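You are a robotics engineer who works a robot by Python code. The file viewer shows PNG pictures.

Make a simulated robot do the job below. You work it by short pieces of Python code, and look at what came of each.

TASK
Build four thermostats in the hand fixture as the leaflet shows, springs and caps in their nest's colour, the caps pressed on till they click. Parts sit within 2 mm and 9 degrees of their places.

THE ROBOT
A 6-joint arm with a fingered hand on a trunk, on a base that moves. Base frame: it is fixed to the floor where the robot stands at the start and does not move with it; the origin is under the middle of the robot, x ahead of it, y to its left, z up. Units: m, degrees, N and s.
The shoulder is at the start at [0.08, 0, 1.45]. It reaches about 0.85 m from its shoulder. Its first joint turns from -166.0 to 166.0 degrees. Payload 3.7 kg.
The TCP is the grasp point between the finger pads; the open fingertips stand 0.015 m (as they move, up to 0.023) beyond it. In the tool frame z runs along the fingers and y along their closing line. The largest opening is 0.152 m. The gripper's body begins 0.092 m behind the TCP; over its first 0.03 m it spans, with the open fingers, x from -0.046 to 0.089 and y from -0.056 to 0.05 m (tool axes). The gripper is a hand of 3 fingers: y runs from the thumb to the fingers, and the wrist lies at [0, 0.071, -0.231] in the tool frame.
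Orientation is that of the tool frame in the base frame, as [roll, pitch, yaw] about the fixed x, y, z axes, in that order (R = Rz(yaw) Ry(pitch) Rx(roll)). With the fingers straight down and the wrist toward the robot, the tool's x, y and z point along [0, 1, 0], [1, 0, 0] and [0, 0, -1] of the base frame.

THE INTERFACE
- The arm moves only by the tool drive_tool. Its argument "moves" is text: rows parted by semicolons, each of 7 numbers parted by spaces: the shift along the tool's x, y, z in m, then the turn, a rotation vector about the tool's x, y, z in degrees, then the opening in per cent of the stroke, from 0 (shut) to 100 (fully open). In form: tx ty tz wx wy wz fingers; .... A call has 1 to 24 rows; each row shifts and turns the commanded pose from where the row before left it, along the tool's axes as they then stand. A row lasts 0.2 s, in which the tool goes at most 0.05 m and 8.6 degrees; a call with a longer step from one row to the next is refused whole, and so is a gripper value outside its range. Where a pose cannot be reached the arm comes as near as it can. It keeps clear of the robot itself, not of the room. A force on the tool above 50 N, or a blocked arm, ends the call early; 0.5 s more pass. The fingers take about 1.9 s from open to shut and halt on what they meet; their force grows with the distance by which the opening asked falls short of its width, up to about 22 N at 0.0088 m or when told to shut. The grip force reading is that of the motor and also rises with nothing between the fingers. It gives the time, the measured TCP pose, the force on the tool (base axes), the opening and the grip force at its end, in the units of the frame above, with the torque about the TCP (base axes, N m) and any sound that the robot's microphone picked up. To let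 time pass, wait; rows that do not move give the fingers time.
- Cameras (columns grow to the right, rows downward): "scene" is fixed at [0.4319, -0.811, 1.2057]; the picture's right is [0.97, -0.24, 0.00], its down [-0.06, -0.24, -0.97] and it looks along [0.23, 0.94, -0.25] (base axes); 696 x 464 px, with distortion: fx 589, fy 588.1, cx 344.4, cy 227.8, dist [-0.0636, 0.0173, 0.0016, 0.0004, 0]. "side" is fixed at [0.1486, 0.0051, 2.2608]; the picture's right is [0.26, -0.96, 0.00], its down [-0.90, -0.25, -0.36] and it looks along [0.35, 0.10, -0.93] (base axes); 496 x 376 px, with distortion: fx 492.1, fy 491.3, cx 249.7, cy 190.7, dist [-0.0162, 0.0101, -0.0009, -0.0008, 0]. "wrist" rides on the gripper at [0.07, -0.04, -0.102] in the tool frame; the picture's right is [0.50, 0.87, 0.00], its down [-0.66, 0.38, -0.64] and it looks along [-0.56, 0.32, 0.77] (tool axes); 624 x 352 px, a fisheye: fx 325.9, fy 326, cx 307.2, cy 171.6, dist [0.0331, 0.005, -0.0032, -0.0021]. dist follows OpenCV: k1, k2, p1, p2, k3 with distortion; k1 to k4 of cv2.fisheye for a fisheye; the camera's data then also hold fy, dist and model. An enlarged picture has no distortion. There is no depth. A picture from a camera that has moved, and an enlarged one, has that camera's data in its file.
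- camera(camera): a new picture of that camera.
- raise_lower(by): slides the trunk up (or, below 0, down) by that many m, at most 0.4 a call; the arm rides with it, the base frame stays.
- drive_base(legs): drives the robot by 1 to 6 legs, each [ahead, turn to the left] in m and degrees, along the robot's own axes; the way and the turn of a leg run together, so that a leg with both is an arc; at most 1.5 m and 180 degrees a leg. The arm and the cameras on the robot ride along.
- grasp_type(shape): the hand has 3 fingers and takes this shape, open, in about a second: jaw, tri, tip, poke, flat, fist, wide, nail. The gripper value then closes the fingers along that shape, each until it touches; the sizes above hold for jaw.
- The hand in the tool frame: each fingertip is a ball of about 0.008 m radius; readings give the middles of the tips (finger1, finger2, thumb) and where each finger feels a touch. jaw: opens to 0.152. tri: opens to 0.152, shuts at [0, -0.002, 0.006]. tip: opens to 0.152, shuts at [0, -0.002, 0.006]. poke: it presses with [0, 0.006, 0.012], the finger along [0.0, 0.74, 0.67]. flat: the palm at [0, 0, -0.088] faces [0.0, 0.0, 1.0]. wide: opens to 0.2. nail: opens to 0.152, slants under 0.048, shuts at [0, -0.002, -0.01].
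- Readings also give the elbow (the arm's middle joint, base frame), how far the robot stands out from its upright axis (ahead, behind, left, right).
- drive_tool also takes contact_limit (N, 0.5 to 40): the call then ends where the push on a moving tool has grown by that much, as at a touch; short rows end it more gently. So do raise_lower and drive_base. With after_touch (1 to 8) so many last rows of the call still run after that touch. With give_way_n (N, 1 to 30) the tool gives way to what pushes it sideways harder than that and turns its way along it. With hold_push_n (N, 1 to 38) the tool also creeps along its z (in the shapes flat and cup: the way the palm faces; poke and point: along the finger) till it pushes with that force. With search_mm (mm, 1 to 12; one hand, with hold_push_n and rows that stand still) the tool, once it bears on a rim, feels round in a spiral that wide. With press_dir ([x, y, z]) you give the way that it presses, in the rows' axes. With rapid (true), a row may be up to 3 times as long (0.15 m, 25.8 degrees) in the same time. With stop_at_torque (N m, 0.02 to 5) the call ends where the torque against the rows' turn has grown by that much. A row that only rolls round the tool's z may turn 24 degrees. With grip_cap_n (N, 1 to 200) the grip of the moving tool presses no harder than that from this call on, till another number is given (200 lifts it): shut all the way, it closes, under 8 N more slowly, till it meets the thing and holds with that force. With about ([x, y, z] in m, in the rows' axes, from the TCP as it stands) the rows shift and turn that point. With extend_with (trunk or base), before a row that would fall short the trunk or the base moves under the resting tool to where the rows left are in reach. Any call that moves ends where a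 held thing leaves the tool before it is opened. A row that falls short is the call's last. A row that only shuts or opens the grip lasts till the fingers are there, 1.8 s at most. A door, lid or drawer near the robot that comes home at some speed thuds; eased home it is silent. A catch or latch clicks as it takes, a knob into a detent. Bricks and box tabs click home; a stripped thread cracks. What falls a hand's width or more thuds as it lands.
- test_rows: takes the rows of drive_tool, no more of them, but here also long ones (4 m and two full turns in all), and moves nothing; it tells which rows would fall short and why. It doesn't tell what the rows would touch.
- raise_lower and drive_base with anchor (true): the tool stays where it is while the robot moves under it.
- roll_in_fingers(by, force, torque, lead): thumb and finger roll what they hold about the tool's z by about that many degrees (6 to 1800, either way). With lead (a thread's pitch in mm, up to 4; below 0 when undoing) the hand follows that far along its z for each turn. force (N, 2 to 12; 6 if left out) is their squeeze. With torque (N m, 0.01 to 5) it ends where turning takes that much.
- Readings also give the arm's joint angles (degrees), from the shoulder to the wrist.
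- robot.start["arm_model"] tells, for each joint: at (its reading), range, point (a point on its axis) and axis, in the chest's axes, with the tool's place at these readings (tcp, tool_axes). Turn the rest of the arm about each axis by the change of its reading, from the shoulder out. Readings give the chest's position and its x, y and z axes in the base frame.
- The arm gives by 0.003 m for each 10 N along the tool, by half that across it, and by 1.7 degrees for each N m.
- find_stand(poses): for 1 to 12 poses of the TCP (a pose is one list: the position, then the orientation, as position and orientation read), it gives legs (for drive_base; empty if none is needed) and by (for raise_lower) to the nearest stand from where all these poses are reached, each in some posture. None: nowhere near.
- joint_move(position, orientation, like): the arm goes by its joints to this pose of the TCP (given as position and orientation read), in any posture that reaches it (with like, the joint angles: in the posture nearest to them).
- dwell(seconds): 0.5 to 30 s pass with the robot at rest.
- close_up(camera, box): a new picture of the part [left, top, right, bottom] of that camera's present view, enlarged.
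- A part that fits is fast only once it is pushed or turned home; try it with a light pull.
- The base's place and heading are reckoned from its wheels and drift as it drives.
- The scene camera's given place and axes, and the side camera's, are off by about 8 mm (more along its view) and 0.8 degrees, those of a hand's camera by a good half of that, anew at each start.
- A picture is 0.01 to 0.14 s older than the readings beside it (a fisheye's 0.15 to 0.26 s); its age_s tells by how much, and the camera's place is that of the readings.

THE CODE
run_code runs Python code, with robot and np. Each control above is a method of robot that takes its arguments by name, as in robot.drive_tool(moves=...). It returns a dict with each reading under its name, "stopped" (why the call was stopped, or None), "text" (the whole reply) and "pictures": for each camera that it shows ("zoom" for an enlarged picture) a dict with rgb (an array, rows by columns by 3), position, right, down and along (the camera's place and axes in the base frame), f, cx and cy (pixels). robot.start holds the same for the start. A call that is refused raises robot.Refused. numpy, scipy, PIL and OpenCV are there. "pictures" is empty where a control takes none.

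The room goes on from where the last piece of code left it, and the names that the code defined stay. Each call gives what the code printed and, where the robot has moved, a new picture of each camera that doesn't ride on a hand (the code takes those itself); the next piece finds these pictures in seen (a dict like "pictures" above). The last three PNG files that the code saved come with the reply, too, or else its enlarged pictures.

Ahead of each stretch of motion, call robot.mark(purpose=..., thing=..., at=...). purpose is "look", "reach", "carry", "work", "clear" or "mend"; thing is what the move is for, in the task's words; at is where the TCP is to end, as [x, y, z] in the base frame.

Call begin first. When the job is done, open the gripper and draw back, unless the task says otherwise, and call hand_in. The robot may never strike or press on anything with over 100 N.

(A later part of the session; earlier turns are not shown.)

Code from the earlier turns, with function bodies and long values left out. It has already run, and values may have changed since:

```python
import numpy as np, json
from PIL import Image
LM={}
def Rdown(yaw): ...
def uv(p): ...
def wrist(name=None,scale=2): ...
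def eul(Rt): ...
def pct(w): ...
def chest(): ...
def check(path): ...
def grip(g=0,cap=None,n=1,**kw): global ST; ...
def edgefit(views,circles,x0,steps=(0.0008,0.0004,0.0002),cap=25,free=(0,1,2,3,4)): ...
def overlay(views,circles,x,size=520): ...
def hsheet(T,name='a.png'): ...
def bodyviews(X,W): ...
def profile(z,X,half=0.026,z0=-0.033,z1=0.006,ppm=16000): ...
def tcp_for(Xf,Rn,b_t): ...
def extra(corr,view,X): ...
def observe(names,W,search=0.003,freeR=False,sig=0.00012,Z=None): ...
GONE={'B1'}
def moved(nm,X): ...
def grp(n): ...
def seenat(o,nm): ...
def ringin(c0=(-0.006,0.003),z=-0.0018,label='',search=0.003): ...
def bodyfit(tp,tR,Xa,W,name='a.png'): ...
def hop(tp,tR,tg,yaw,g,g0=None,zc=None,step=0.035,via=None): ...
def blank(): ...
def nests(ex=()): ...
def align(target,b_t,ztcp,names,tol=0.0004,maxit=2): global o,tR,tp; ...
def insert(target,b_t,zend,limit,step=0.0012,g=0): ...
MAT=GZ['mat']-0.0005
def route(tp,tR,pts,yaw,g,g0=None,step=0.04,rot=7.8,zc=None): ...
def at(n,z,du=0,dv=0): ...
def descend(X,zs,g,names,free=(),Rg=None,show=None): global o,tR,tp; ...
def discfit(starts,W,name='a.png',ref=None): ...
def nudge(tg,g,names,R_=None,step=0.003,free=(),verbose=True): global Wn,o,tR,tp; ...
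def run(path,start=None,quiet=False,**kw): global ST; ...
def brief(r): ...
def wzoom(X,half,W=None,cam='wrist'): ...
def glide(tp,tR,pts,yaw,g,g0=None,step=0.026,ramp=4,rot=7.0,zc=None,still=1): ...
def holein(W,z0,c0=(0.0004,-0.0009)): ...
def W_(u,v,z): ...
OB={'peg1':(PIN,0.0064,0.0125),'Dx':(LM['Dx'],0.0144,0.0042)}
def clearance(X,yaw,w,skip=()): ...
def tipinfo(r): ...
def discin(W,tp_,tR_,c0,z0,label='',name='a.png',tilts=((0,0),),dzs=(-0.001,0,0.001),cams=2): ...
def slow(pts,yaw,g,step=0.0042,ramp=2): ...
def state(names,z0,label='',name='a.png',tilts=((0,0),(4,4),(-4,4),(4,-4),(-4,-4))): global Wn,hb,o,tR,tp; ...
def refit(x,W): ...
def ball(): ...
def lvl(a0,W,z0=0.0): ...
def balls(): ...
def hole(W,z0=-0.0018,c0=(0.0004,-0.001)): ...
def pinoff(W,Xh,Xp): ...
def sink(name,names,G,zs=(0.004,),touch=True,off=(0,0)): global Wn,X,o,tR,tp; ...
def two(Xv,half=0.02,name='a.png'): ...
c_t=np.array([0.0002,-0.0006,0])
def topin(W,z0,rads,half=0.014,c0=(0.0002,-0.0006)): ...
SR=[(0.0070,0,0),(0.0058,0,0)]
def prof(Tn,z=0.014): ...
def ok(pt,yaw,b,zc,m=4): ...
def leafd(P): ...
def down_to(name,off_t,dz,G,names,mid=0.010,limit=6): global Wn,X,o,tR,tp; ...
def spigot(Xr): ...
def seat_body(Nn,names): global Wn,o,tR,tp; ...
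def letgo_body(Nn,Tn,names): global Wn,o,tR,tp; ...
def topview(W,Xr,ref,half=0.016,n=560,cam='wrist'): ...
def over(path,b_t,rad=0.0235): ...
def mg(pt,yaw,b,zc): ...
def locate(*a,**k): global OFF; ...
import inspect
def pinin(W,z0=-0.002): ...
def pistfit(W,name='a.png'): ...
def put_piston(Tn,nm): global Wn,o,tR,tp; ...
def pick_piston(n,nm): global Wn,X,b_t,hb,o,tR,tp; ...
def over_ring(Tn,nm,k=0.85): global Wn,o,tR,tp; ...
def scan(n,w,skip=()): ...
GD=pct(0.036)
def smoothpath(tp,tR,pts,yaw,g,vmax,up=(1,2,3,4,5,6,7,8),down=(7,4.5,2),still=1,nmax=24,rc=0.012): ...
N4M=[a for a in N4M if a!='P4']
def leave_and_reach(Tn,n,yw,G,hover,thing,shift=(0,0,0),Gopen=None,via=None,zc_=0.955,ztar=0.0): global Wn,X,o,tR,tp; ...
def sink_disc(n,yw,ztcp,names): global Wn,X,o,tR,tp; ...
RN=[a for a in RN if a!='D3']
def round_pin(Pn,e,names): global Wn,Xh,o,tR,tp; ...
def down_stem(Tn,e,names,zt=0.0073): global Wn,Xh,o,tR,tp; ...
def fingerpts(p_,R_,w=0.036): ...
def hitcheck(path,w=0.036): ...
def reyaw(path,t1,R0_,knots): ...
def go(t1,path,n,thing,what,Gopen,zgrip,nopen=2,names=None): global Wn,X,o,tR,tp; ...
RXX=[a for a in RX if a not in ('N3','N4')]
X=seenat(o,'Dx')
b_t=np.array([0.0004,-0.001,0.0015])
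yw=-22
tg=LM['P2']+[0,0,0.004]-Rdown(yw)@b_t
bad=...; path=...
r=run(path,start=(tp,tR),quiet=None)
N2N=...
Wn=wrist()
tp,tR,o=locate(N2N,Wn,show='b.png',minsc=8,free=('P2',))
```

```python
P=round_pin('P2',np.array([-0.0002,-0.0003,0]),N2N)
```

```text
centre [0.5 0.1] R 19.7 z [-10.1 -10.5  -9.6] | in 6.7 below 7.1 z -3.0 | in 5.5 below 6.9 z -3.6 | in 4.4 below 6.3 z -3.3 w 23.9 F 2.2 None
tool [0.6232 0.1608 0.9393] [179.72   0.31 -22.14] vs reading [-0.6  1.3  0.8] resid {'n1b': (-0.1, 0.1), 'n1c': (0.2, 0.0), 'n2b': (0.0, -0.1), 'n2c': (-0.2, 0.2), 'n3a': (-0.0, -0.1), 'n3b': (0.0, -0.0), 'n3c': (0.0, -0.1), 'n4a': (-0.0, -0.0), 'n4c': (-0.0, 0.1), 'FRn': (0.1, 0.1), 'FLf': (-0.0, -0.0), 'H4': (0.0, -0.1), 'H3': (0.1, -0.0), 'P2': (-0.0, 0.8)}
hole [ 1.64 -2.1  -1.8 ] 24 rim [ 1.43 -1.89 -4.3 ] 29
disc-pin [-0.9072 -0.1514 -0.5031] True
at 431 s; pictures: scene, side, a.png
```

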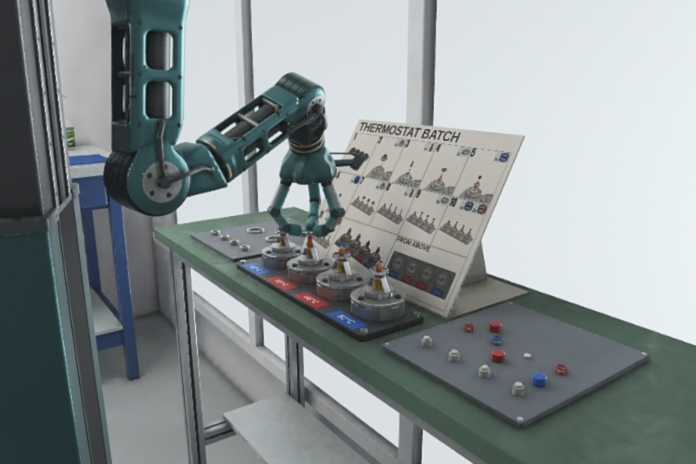

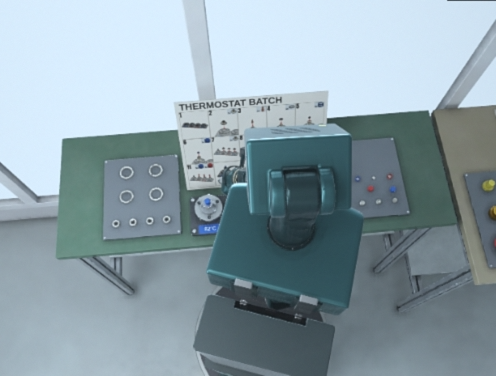

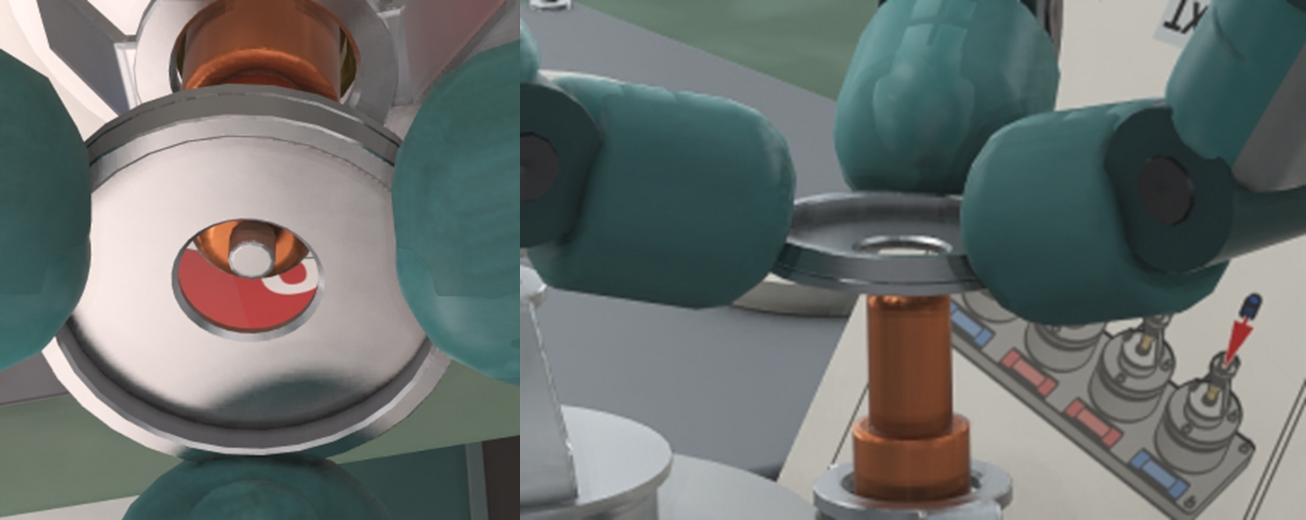

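```python
N2M=[a for a in N2N if a!='P2']; LM['P2'][:2]=P[:2]
down_stem('T2',np.array([0.0006,0,0]),N2M,zt=0.0075)
```

```text
centre [0.5 0.1] R 19.7 z [-10.1 -10.5  -9.6] | in 7.2 below 7.4 z -2.7 | in 4.9 below 7.0 z -3.5 | in 4.0 below 6.9 z -2.7 w 23.6 F 2.0 None
[-0.2, -0.8, -0.2]
tool [0.6243 0.1595 0.9223] [179.75   0.3  -22.15] vs reading [-0.4  1.9  0.3] resid {'n1a': (-0.0, 0.1), 'n2b': (0.0, -0.1), 'n2c': (-0.3, 0.2), 'n3b': (0.0, 0.0), 'n3c': (-0.0, -0.1), 'n4a': (-0.0, -0.1), 'n4c': (0.0, 0.1), 'FRn': (0.0, 0.1), 'FLf': (-0.0, 0.0), 'H4': (0.1, -0.1), 'H3': (0.1, -0.1)}
hole [ 1.17 -1.93 -1.8 ] 17 rim [ 1.18 -1.91 -4.3 ] 26
disc-ring [ 0.2211 -0.7072  5.8937]
at 434 s; pictures: scene, side, a.png
```

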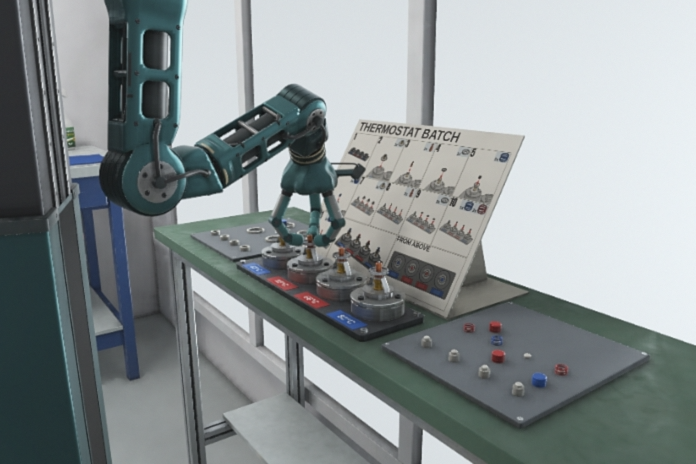

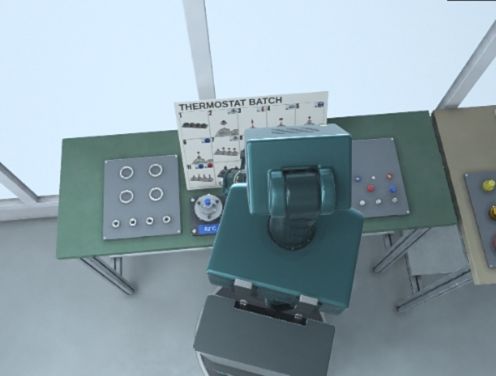

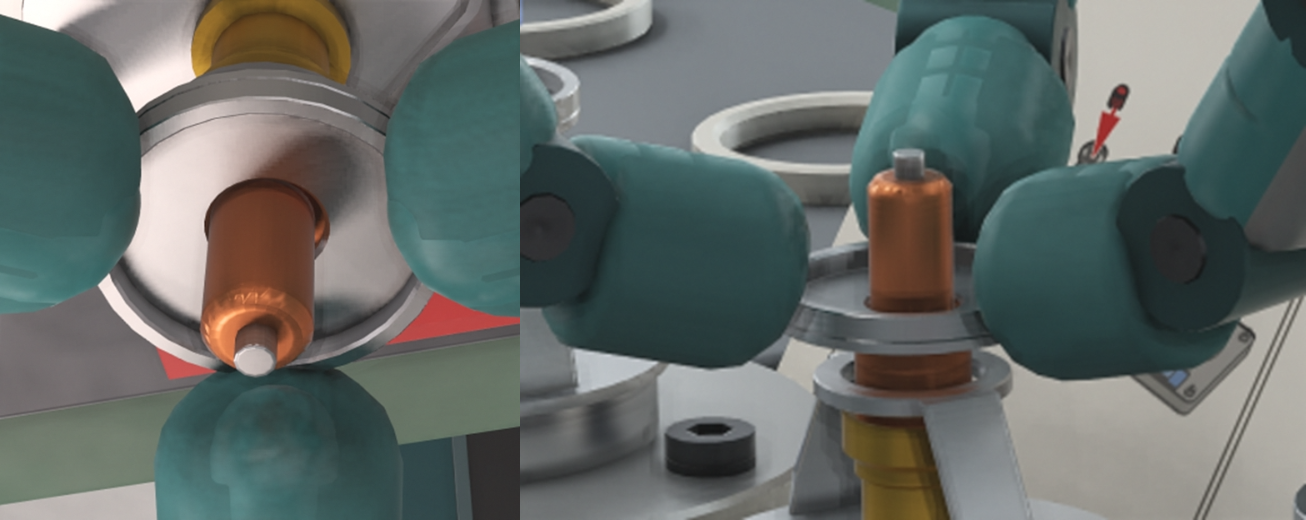

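```python
for n in ('S1','S2','S4'):
    print(n,[(y,round(clearance(LM[n],y,0.023,(n,))[0]*1000,1),clearance(LM[n],y,0.023,(n,))[1]) for y in range(-72,-47,3)])
GS=pct(0.023); yw=-56
t1,path,bad,tg=leave_and_reach('T2','S4',yw,GS,0.0165,'spring',shift=(0,0.0005,0.0002),via=[W_(0.642,-0.27,0.955),W_(0.66,-0.36,0.948)])
path=[(p_,R_,GD if i<4 else GS) for i,(p_,R_,g_) in enumerate(path)]
path=reyaw(path,t1,tR,[(uv(t1)[1],eul(tR)[2]),(-0.26,-45),(uv(tg)[1]+0.03,yw),(uv(tg)[1],yw)]); print(hitcheck(path[3:]),len(path)); blank()
```

```text
S1 [(-72, np.float64(1.2), 'CR1'), (-69, np.float64(2.7), 'CR1'), (-66, np.float64(4.3), 'CR1'), (-63, np.float64(2.3), 'S2'), (-60, np.float64(-0.1), 'S2'), (-57, np.float64(-2.6), 'S2'), (-54, np.float64(-5.1), 'S2'), (-51, np.float64(-7.6), 'S2'), (-48, np.float64(-10.2), 'S2')]
S2 [(-72, np.float64(-6.1), 'CR2'), (-69, np.float64(-3.7), 'CR2'), (-66, np.float64(-1.3), 'CR2'), (-63, np.float64(1.1), 'CR2'), (-60, np.float64(2.8), 'pegS3'), (-57, np.float64(0.3), 'pegS3'), (-54, np.float64(-2.2), 'pegS3'), (-51, np.float64(-4.8), 'pegS3'), (-48, np.float64(-7.3), 'pegS3')]
S4 [(-72, np.float64(7.8), 'CR2'), (-69, np.float64(7.9), 'CR2'), (-66, np.float64(8.4), 'CR2'), (-63, np.float64(9.2), 'CR2'), (-60, np.float64(10.4), 'CR2'), (-57, np.float64(11.8), 'CR2'), (-54, np.float64(12.5), 'CB2'), (-51, np.float64(10.8), 'CB2'), (-48, np.float64(9.1), 'CB2')]
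rows 26 L 528 vmax 30.0 []
margin 8 [('pist2', -12), ('pist3', 17), ('pist4', 14), ('disc2', 2), ('disc3', 30), ('disc4', 27), ('nest1', 33), ('nest2', 33), ('nest3', 33), ('nest4', 56)] leaf 0.047
[[0.0, 0.0, 4.0], [0.0, 0.0, 13.0], [0.0, -0.0, 26.0], [5.0, -12.0, 32.0], [12.0, -31.0, 32.0]]
margin 8 max turn 3.6 []
{'pist2': 20, 'pist3': 17, 'pist4': 18, 'disc2': 30, 'disc3': 29, 'disc4': 29} 26
at 434 s; pictures: a.png
```

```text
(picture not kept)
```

```python
src=inspect.getsource(leave_and_reach).replace('G,30,up=(4,9,13,16,20,25),down=(22,14,9,5,2)','G,40,up=(4,9,13,17,23,31),down=(31,22,14,9,5,2)'); exec(src)
t1,path,bad,tg=leave_and_reach('T2','S4',yw,GS,0.0165,'spring',shift=(0,0.0005,0.0002),via=[W_(0.642,-0.27,0.955),W_(0.66,-0.36,0.948)])
path=[(p_,R_,GD if i<4 else GS) for i,(p_,R_,g_) in enumerate(path)]
path=reyaw(path,t1,tR,[(uv(t1)[1],eul(tR)[2]),(-0.26,-45),(uv(tg)[1]+0.03,yw),(uv(tg)[1],yw)]); print(hitcheck(path[3:]),len(path))
assert not check(path) and len(path)<=24
RX=[a for a in RN if a not in ('N3','N4')]+['G1','G2','G3','G4']
go(t1,path,'S4','red spring','disc in nest 2',GD,MAT-0.001)
Image.fromarray(prof('T2')).save('b.png'); two(X,0.04,'c.png')
```

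```text
rows 23 L 528 vmax 39.1 []
margin 8 [('pist2', -12), ('pist3', 17), ('pist4', 15), ('disc2', 1), ('disc3', 30), ('disc4', 25), ('nest1', 33), ('nest2', 33), ('nest3', 33), ('nest4', 57)] leaf 0.047
[[0.0, 0.0, 4.0], [0.0, 0.0, 13.0], [0.0, -0.0, 25.0], [5.0, -12.0, 32.0], [13.0, -33.0, 32.0]]
margin 8 max turn 4.7 []
{'pist2': 20, 'pist3': 16, 'pist4': 18, 'disc2': 30, 'disc3': 29, 'disc4': 29} 23
centre [ 0.3 -0. ] R 26.0 z [-10.   -9.9 -10.2] w 33.8 F 0.1 None
[0.1, -0.3, -0.1] [-179.7, -0.5, -55.9]
tool [ 0.8466 -0.2498  0.8762] [-179.86   -0.23  -55.74] vs reading [-0.3  4.6  0.2] resid {'S1': (0.1, -0.1), 'S2': (0.2, -0.0), 'S4': (0.1, 0.2), 'CR2': (-0.6, 0.3), 'CB2': (-0.8, -0.1), 'mRnl': (0.3, -0.2), 'FRf': (-0.2, 0.1), 'G1': (-0.1, 0.0), 'G3': (0.1, 0.1), 'G4': (0.0, 0.0)}
part in tool [ 2.595   3.0662 10.5608] True over mat 18.125587010367482
at 440 s; pictures: scene, side, a.png, b.png, c.png
```

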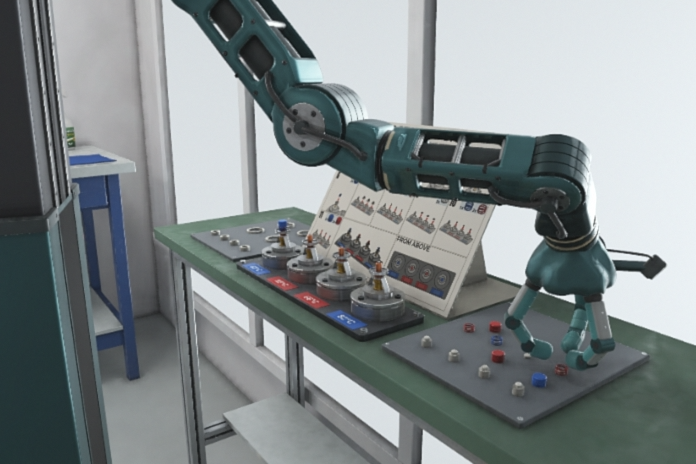

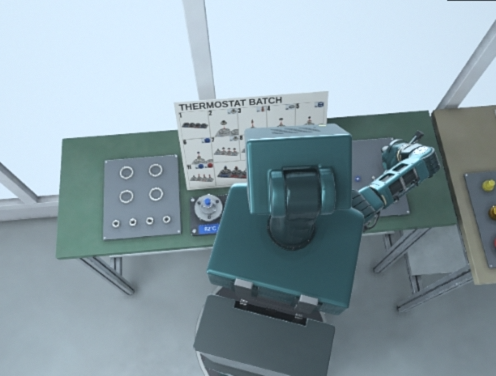

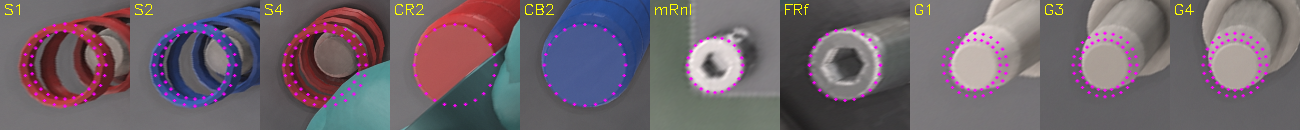

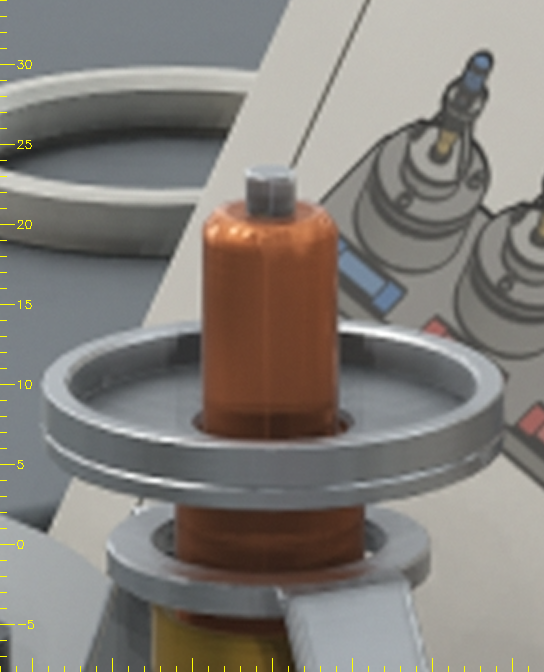

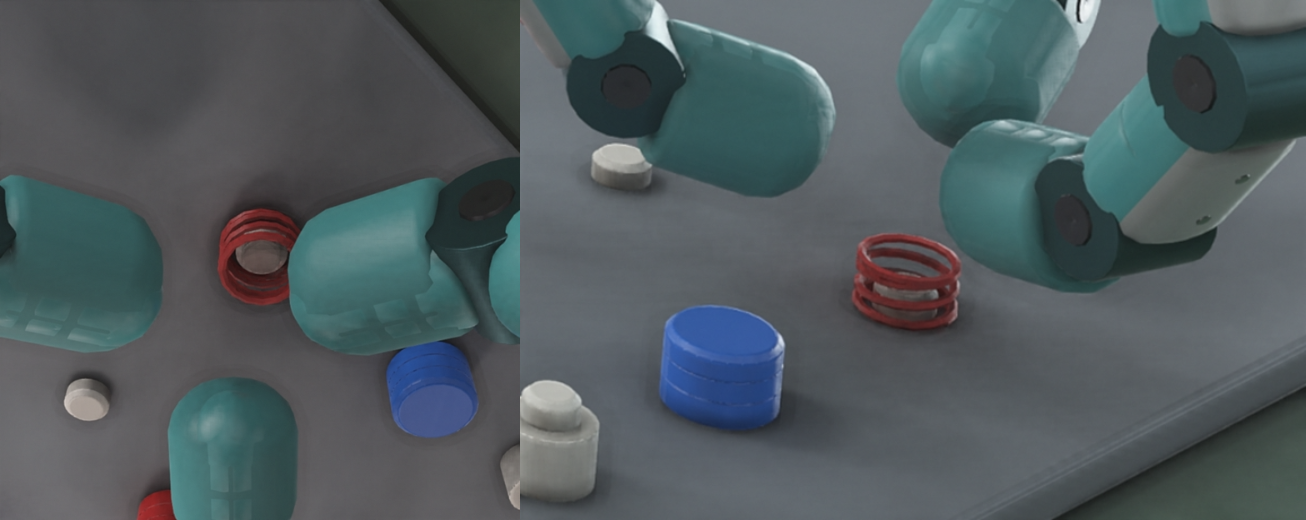

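```python
sink('S4',RX,GS); two(X,0.022)
```

```text
centre-part [ 0.1531 -1.0635] over mat 5.1 [-0.4, 0.0, 0.3]
centre [ 0.3 -0.2] R 19.4 z [-10.  -10.  -10.4] | none | in 0.9 below 7.7 z -2.3 | none w 22.6 F 0.0 None
centre-part [0.7399 0.3987] over mat -0.6 [0.0, -0.2, 1.2]
at 442 s; pictures: scene, side, a.png
```

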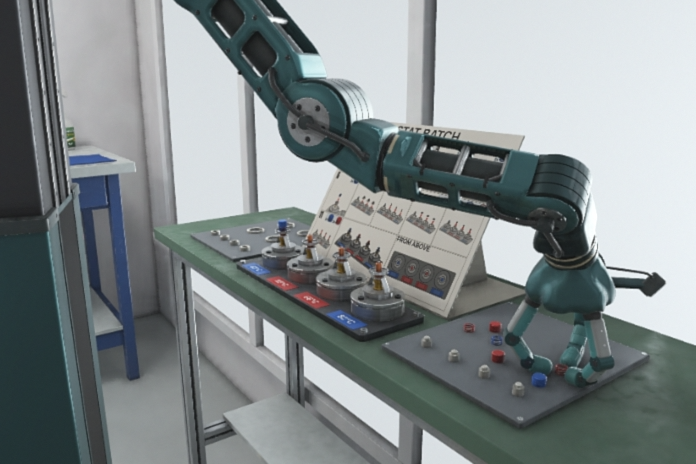

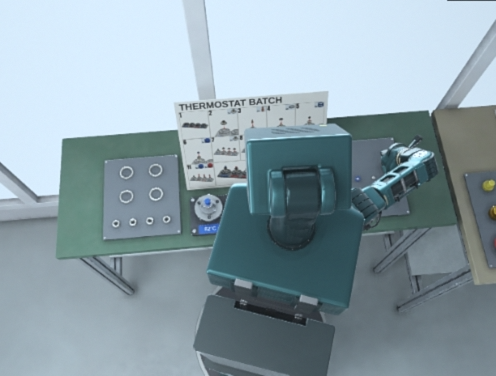

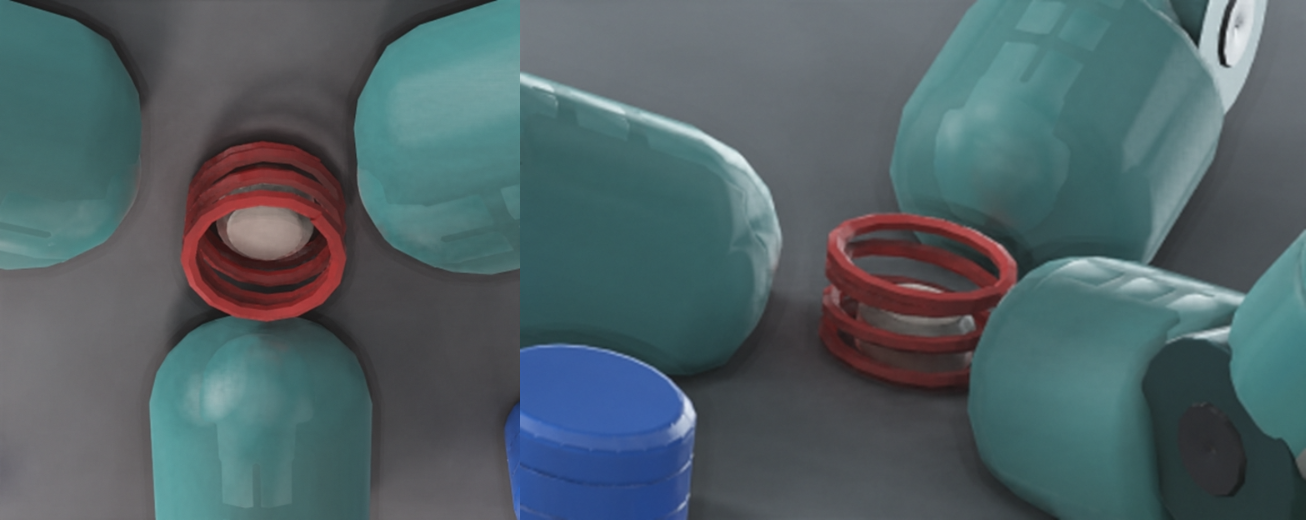

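```python
r=grip(0,cap=1.5,n=2); tipinfo(r)
Wn=wrist(); tp,tR,o=locate([a for a in RX if a!='S4'],Wn,show=None,minsc=8,verbose=False); print((tp[2]-MAT)*1000)
Xs,im=topin(Wn,-0.0088,SR); two(X,0.022); Image.fromarray(im).save('b.png')
```

```text
t: 442.7 | contact_force: [0.5, 0.3, 1.0] | mean force: [-0.03, 0.46, 1.71] | grip_width: 0.0114 | grip_force: 2.0 | fingertips: [[0.0122, 0.0068, -0.0105], [-0.0125, 0.0067, -0.0102], [0.0001, -0.0153, -0.0097]] | touch: [[0.0076, 0.0038, -0.0068], [-0.0071, 0.0043, -0.0077], [0.0012, -0.0083, -0.0092]]
centre [-0.1 -0.8] R 14.5 z [-10.5 -10.2  -9.7] | in 5.5 below 3.7 z -6.8 | in 5.9 below 2.5 z -7.7 | in 7.1 below 0.5 z -9.2 w 11.4 F 2.0 None
-0.42133741202166064
top [ 1.07 -0.91 -8.8 ] 28
at 443 s; pictures: scene, side, a.png, b.png
```

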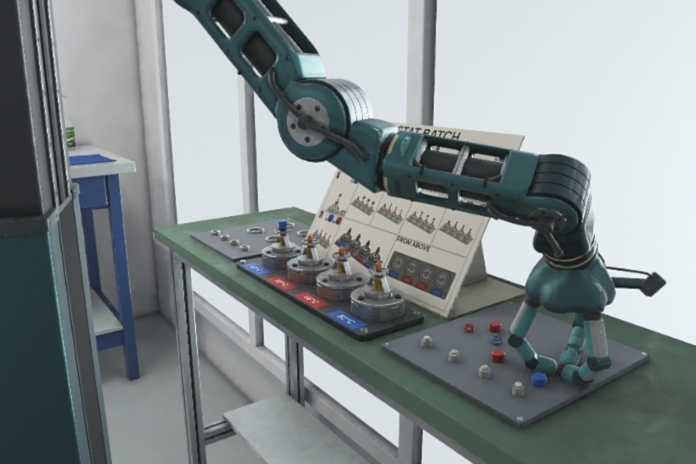

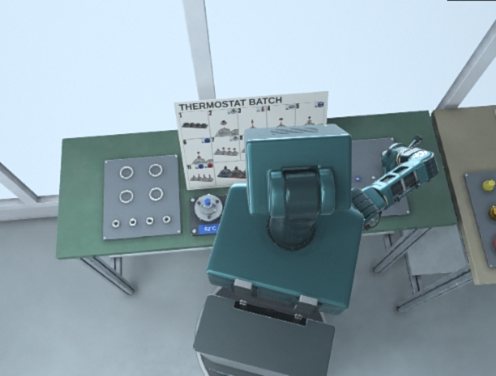

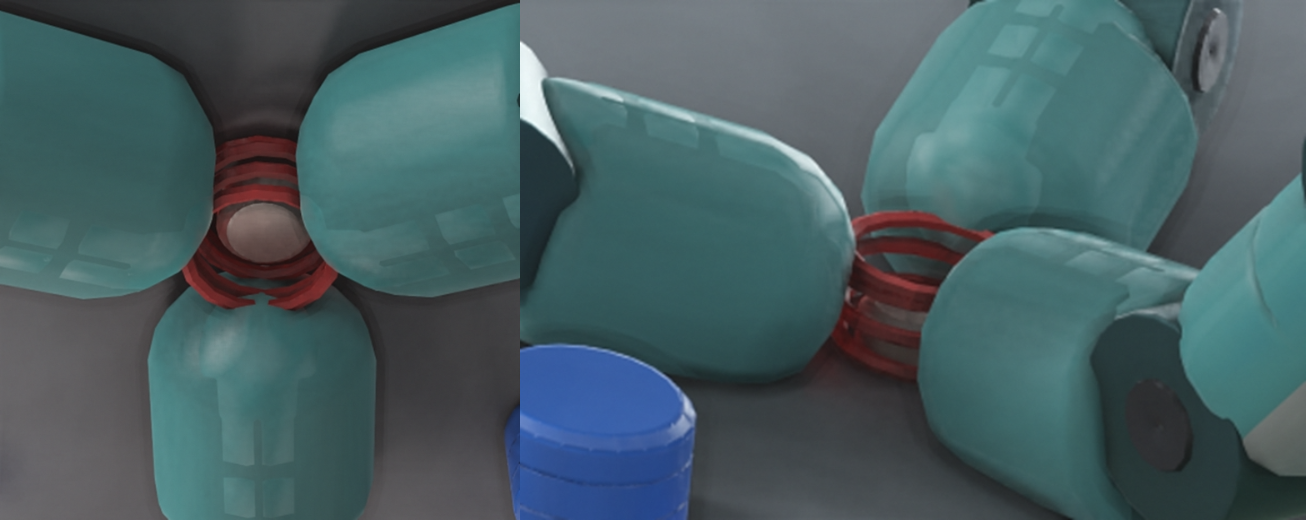

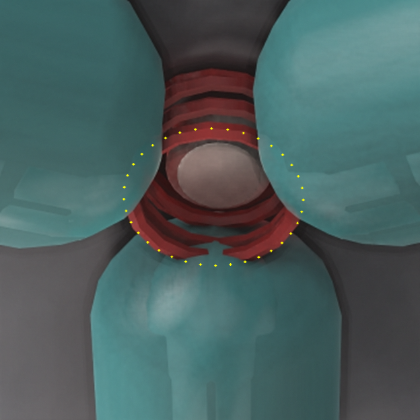

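```python
GONE.add('S4'); OB['pegS4']=(LM['S4'],0.0043,0.0033); OB.pop('S4'); RX=[a for a in RX if a!='S4']
robot.mark(purpose='carry',thing='red spring to nest 2',at=[float(x) for x in LM['T2']+[0,0,0.009]])
path,bad=smoothpath(tp,tR,[tp+[0,0,0.025],W_(0.69,-0.46,0.91),W_(0.652,-0.36,0.94)],-46,0,19,up=(1,2,4,6,9,12,15),down=(15,10,5,2),still=1,rc=0.016)
print(min(mg(p_,eul(R_)[2],*chest())[0] for p_,R_,g_ in path),hitcheck(path,0.012))
assert not bad and len(path)<=24
r=run(path,start=(tp,tR),quiet=None); tipinfo(r)
Wn=wrist(); tp,tR,o=locate(RX+['n3a','n3b','n3c'],Wn,show=None,minsc=8)
Xs,im=topin(Wn,-0.0078,SR); two(tp,0.022)
```

```text
rows 19 L 213 vmax 18.9 []
12 {}
centre [-0.1 -0.8] R 14.5 z [-10.5 -10.2  -9.7] | in 7.0 below 1.0 z -9.5 | in 7.4 below 1.2 z -9.0 | in 8.1 below 0.7 z -9.0 w 12.7 F 2.2 None
tool [ 0.7363 -0.1105  0.9381] [179.72  -0.02 -46.19] vs reading [-0.3  3.7 -0.1] resid {'mRnr': (0.2, 0.2), 'FRf': (-0.1, 0.0), 'n4a': (0.1, 0.0), 'n4c': (0.1, 0.2), 'G1': (-0.2, 0.0), 'G2': (-0.1, -0.1), 'G3': (0.0, -0.0), 'n3a': (0.2, -0.2)}
top [-0.5 -0.8 -7.8] 32
at 447 s; pictures: scene, side, a.png
```

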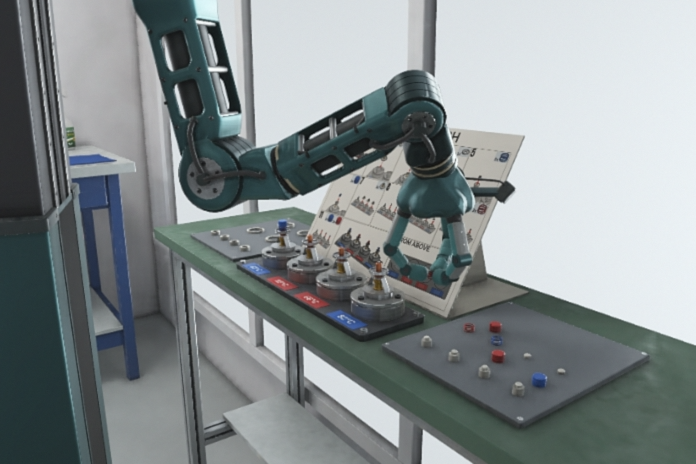

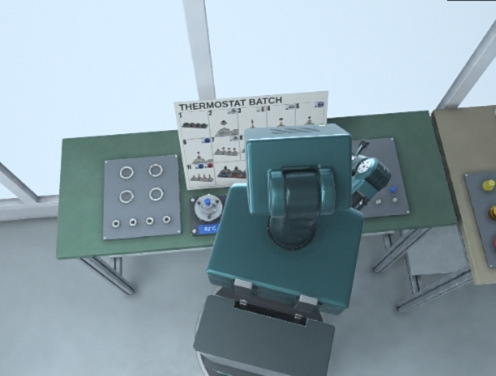

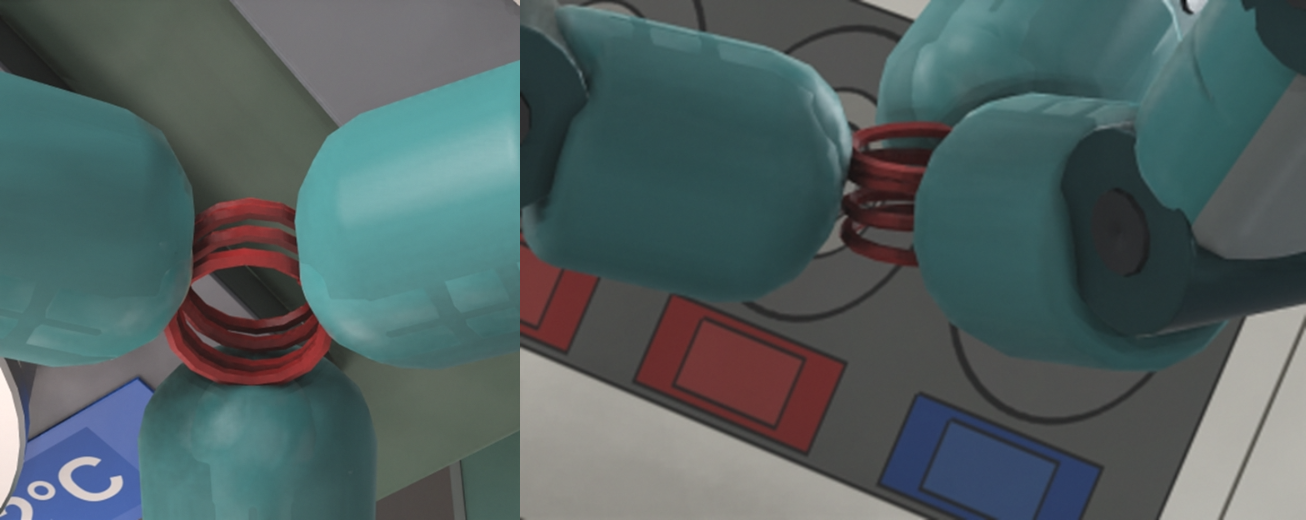

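```python
b_t=np.array([0.0002,-0.0011,-0.0015]); yw=-22
tg=LM['P2']+[0,0,0.004]-Rdown(yw)@b_t
path,bad=smoothpath(tp,tR,[W_(0.645,-0.31,0.951),W_(0.641,-0.13,0.951),np.r_[tg[:2],0.946]+[0.002,-0.006,0],tg],yw,0,19,up=(3,7,11,15),down=(15,10,6,3,1.5),still=2)
path=reyaw(path,tp,tR,[(-0.36,eul(tR)[2]),(-0.25,-42),(-0.075,yw),(-0.06,yw)]); print(hitcheck(path,0.012),len(path))
assert not check(path) and len(path)<=24
r=run(path,start=(tp,tR),quiet=None); tipinfo(r)
Wn=wrist(); tp,tR,o=locate(N2M,Wn,show=None,minsc=8)
Xs,im=topin(Wn,-0.009,SR); two(LM['P2']+[0,0,0.002],0.016); print('spring-pin',(tp+tR@b_t-LM['P2'])*1000)
```

```text
rows 23 L 297 vmax 18.8 []
margin 12 max turn 2.2 []
{'pist2': 5, 'pist3': 12, 'pist4': 13, 'disc2': 15, 'disc3': 25, 'disc4': 26} 23
centre [ 0.1 -0.7] R 14.6 z [-10.9 -10.2  -9.7] | in 6.9 below 0.4 z -10.5 | in 7.7 below 0.0 z -10.2 | in 7.3 below 0.4 z -9.3 w 12.9 F 1.6 None
tool [0.6224 0.1598 0.9417] [-179.54    0.16  -21.65] vs reading [-0.7  2.5  0.6] resid {'n1b': (-0.1, 0.1), 'n1c': (0.0, 0.0), 'n2b': (0.1, -0.1), 'n2c': (-0.2, 0.1), 'n3a': (-0.1, -0.1), 'n3b': (0.0, -0.1), 'n3c': (0.0, -0.1), 'n4a': (-0.0, 0.0), 'n4c': (0.0, 0.2), 'FRn': (0.0, 0.0), 'FLf': (-0.0, -0.0), 'H4': (0.0, -0.1), 'H3': (0.1, -0.0)}
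top [ 0.86 -1.41 -9.  ] 35
spring-pin [-1.8085 -0.9301  4.9061]
at 452 s; pictures: scene, side, a.png
```

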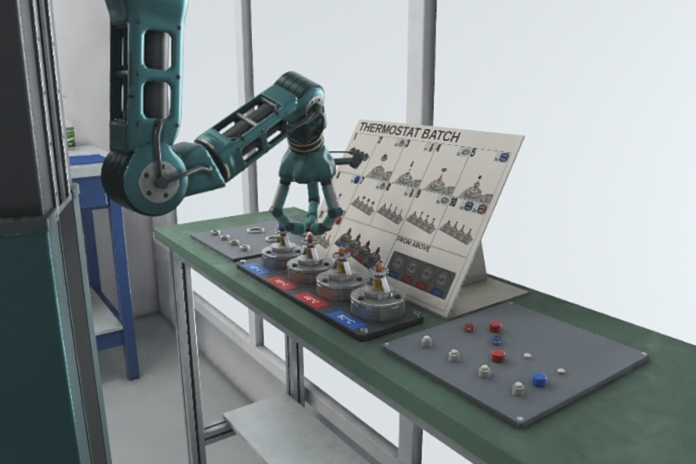

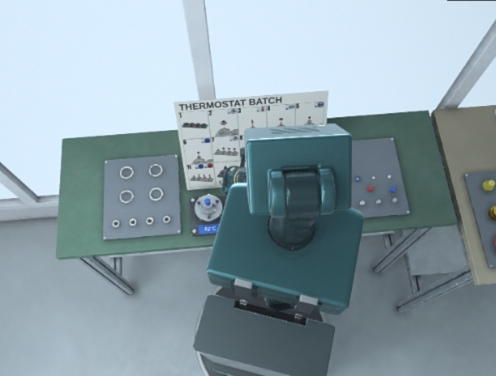

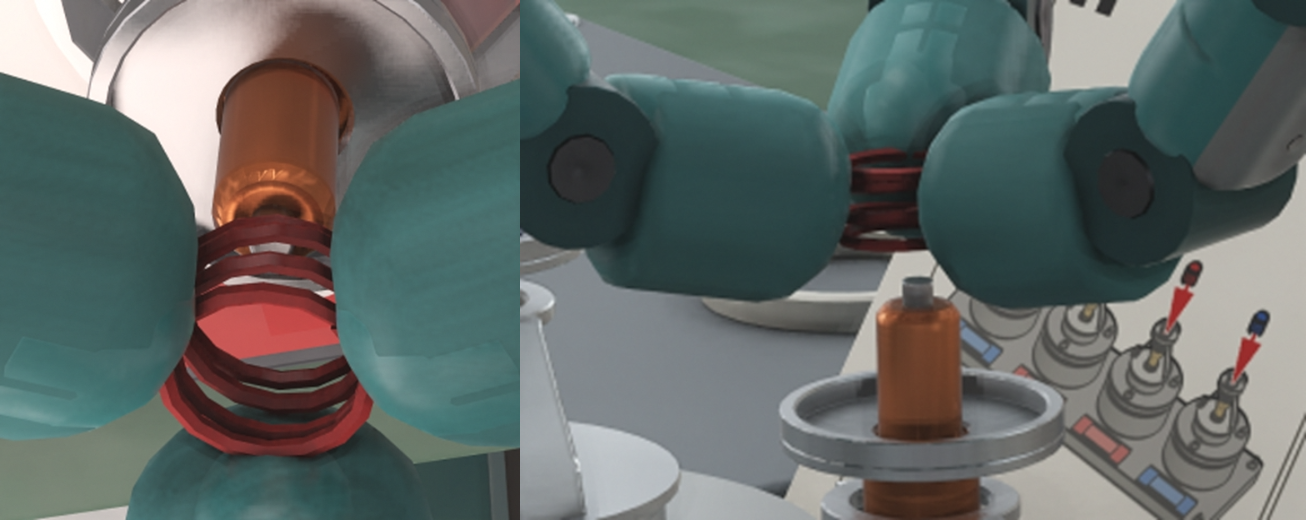

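```python
def spring_down(Tn,e,names,zt=0.0099):
    global tp,tR,o,Wn,Xs
    D_=tp[2]-(LM[Tn][2]+zt)
    r=run([(tp+e-[0,0,dz],tR,0) for dz in (0.0008,0.0025,0.0048,0.0075,0.0105,0.0135,D_-0.001,D_,D_)],start=(tp,tR),quiet=None,contact_limit=2.5); tipinfo(r); print(r['contact_force'])
    Wn=wrist(); tp,tR,o=locate(names,Wn,show=None,minsc=8)
    two(LM[Tn]+[0,0,0.014],0.018); print('spring-ring',(tp+tR@b_t-LM[Tn])*1000)
spring_down('T2',np.array([0.0012,0.0004,0]),N2M)
```

```text
centre [-0.2 -0.8] R 14.5 z [-10.7 -10.2  -9.7] | in 8.0 below 1.8 z -8.9 | in 7.9 below 1.4 z -8.8 | in 7.0 below 0.0 z -9.7 w 12.6 F 1.6 None
[1.1, -0.7, 0.5]
tool [0.6251 0.1597 0.9252] [-179.55    0.16  -21.66] vs reading [0.1 2.5 1.3] resid {'n1a': (-0.2, 0.0), 'n1b': (-0.1, 0.1), 'n2b': (0.1, -0.1), 'n2c': (-0.3, 0.2), 'n3b': (0.0, 0.0), 'n3c': (-0.0, -0.1), 'n4a': (-0.0, -0.0), 'n4c': (0.0, 0.1), 'FRn': (-0.0, 0.0), 'FLf': (0.0, -0.0), 'H4': (0.1, -0.1), 'H3': (0.1, -0.1)}
spring-ring [ 0.8269 -0.3365 11.7856]
at 454 s; pictures: scene, side, a.png
```

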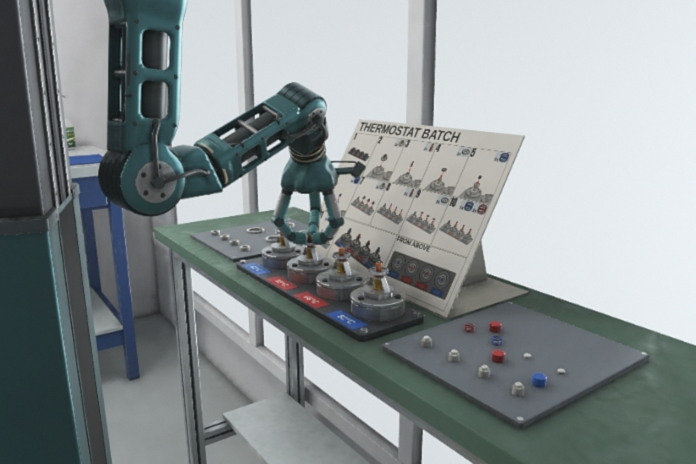

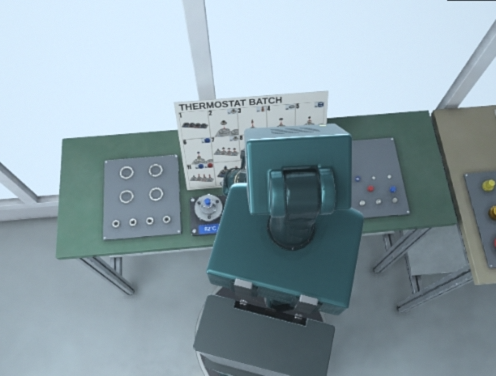

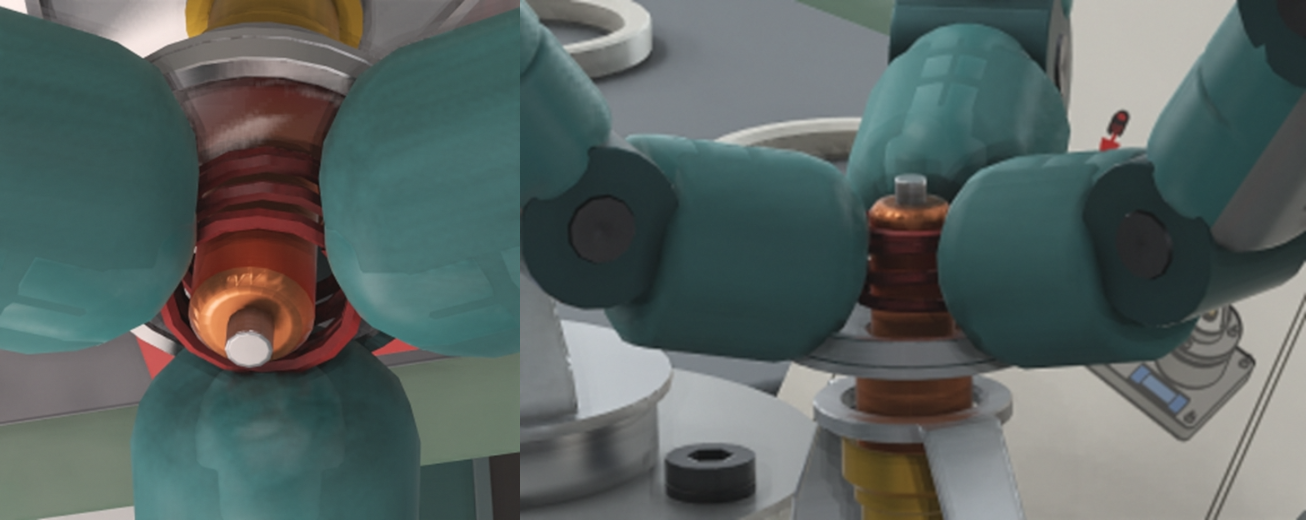

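```python
yw=-66; GO=pct(0.025)
t1,path,bad,tg=leave_and_reach('T2','S1',yw,GS,0.0165,'spring',shift=(-0.0004,0.0002,0),via=[W_(0.642,-0.27,0.955),W_(0.665,-0.36,0.94)])
path=[(p_,R_,GO if i<4 else GS) for i,(p_,R_,g_) in enumerate(path)]
path=reyaw(path,t1,tR,[(uv(t1)[1],eul(tR)[2]),(-0.26,-50),(uv(tg)[1]+0.01,yw),(uv(tg)[1],yw)]); hc=hitcheck(path[3:]+[(np.r_[tg[:2],MAT],Rdown(yw),0)],0.025); print(hc,len(path))
assert not check(path) and len(path)<=24 and min(hc.values())>10
go(t1,path,'S1','red spring','spring in nest 2',GO,MAT-0.001)
Image.fromarray(prof('T2')).save('b.png'); two(X,0.04,'c.png')
```

```text
rows 20 L 404 vmax 38.4 []
margin 8 [('pist2', -9), ('pist3', 17), ('pist4', 13), ('disc2', 4), ('disc3', 30), ('disc4', 21), ('nest1', 36), ('nest2', 36), ('nest3', 36), ('nest4', 52)] leaf 0.034
[[0.0, 0.0, 4.0], [0.0, 0.0, 12.0], [0.0, -1.0, 25.0], [5.0, -14.0, 30.0], [13.0, -34.0, 30.0]]
margin 8 max turn 5.7 []
{'leaf': 27, 'pist2': 18, 'pist3': 16, 'pist4': 17, 'disc2': 30, 'disc3': 29, 'disc4': 27} 20
centre [-0.4 -0.6] R 21.1 z [ -9.4  -9.8 -10.1] w 24.7 F 0.0 None
[-0.6, 0.9, 1.2] [-179.8, -0.3, -66.4]
tool [ 0.7907 -0.1126  0.876 ] [-179.9    -0.07  -66.21] vs reading [-1.1  3.4 -0.1] resid {'S1': (0.2, -0.3), 'S2': (0.1, -0.1), 'CR1': (-0.1, 0.1), 'CR2': (-0.7, -0.3), 'mRnl': (0.3, -0.1), 'mRfl': (-0.0, 0.0), 'FRf': (0.0, -0.0), 'FRn': (0.2, 0.1), 'n4b': (0.1, 0.1), 'n4c': (0.1, 0.5), 'G1': (-0.1, -0.1), 'G3': (0.0, -0.0)}
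part in tool [ 2.2453 -1.5339 10.3851] True over mat 17.947472336815817
at 459 s; pictures: scene, side, a.png, b.png, c.png
```

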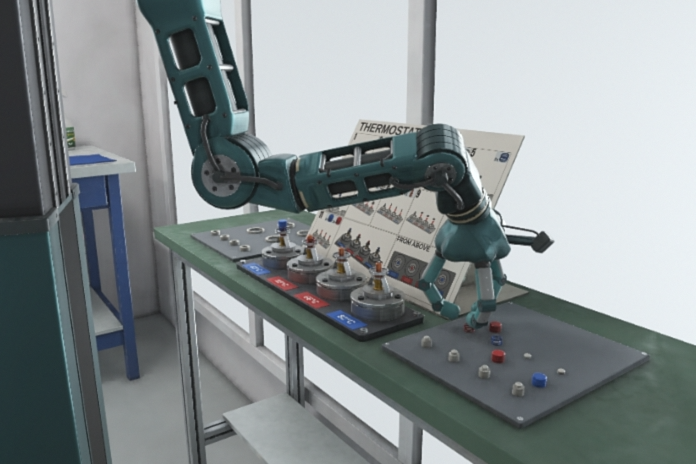

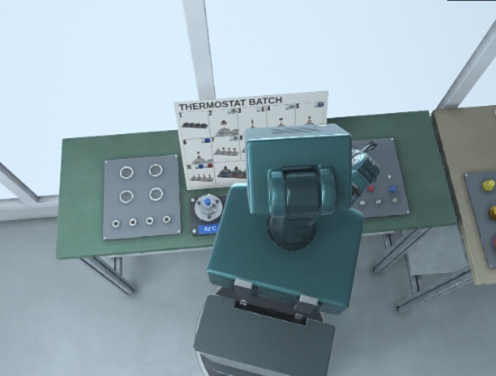

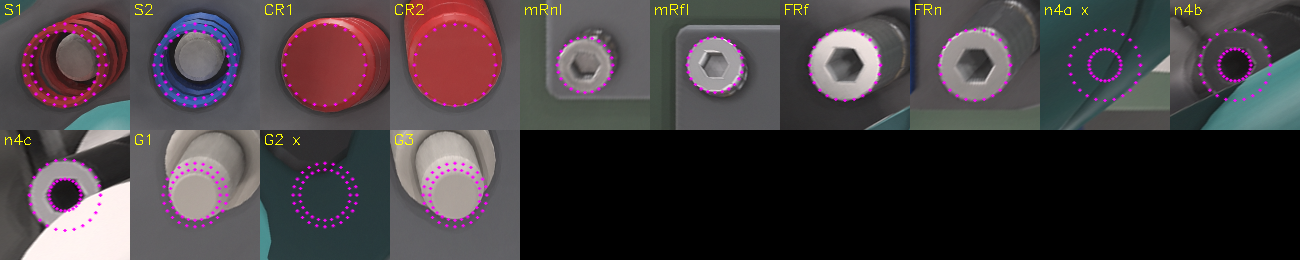

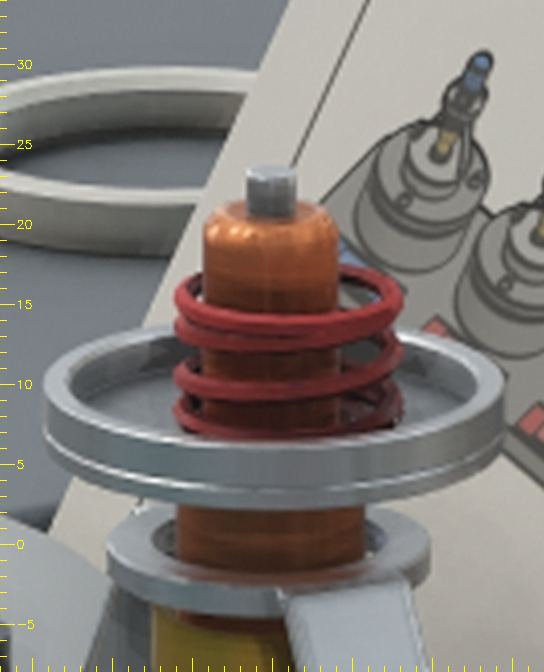

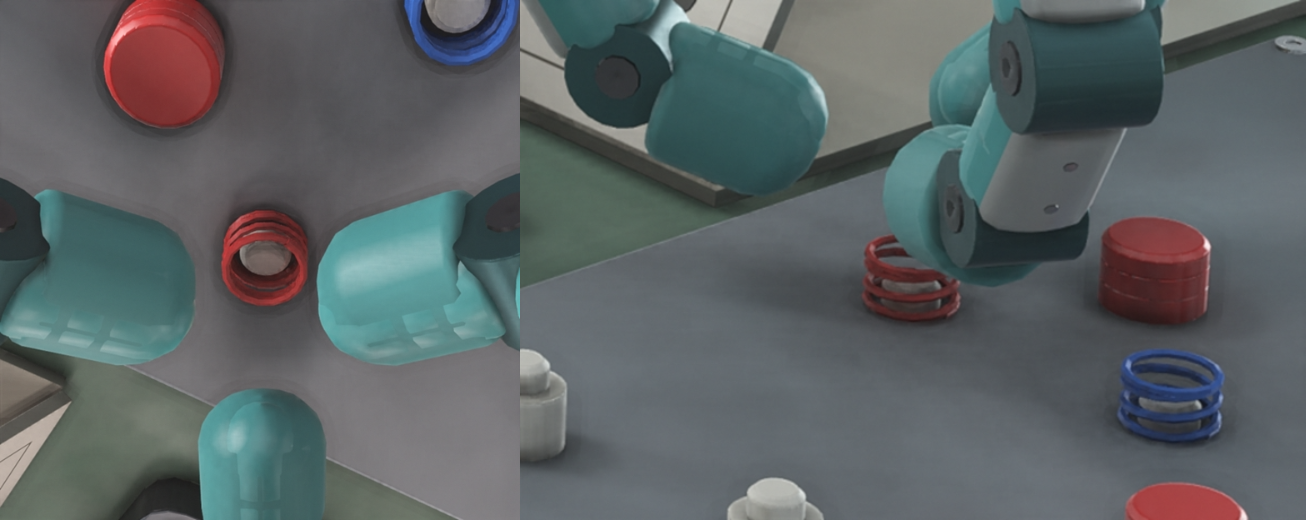

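```python
def pick_small(n,G,cap,z0,rads):
    global tp,tR,o,Wn,Xs
    sink(n,RX,G)
    if np.linalg.norm((tp+tR@c_t-X)[:2])<0.0013:
        r=grip(0,cap=cap,n=2); tipinfo(r)
        Wn=wrist(); tp,tR,o=locate([a for a in RX if a!=n],Wn,show=None,minsc=8,verbose=False); print((tp[2]-MAT)*1000)
        Xs,im=topin(Wn,z0,rads)
    two(X,0.03)
pick_small('S1',GS,1.5,-0.0084,SR)
```

```text
centre-part [0.0914 0.956 ] over mat 5.9 [-1.0, 0.0, -0.8]
centre [0.1 0.3] R 19.8 z [-10.3 -10.1  -9.8] | in 0.7 below 8.5 z -1.8 | in 0.5 below 8.3 z -1.8 | none w 23.7 F 0.1 None
centre-part [-0.0818  0.2302] over mat -1.8 [-0.8, 0.2, 2.1]
t: 462.4 | contact_force: [0.3, -0.5, 1.8] | mean force: [-0.3, 0.04, 2.61] | grip_width: 0.0118 | grip_force: 1.4 | fingertips: [[0.013, 0.0075, -0.0105], [-0.0118, 0.0075, -0.0095], [0.0003, -0.0136, -0.0089]] | touch: [[0.0082, 0.0051, -0.0058], [-0.008, 0.0068, -0.0071], [0.0007, -0.0097, -0.0075]]
centre [0.6 0.6] R 14.2 z [-10.5  -9.5  -8.9] | in 5.4 below 4.7 z -5.8 | in 3.9 below 2.4 z -7.1 | in 3.9 below 1.4 z -7.5 w 11.8 F 1.4 None
-1.4598876760352208
top [-0.27 -0.15 -8.4 ] 29
at 462 s; pictures: scene, side, a.png
```

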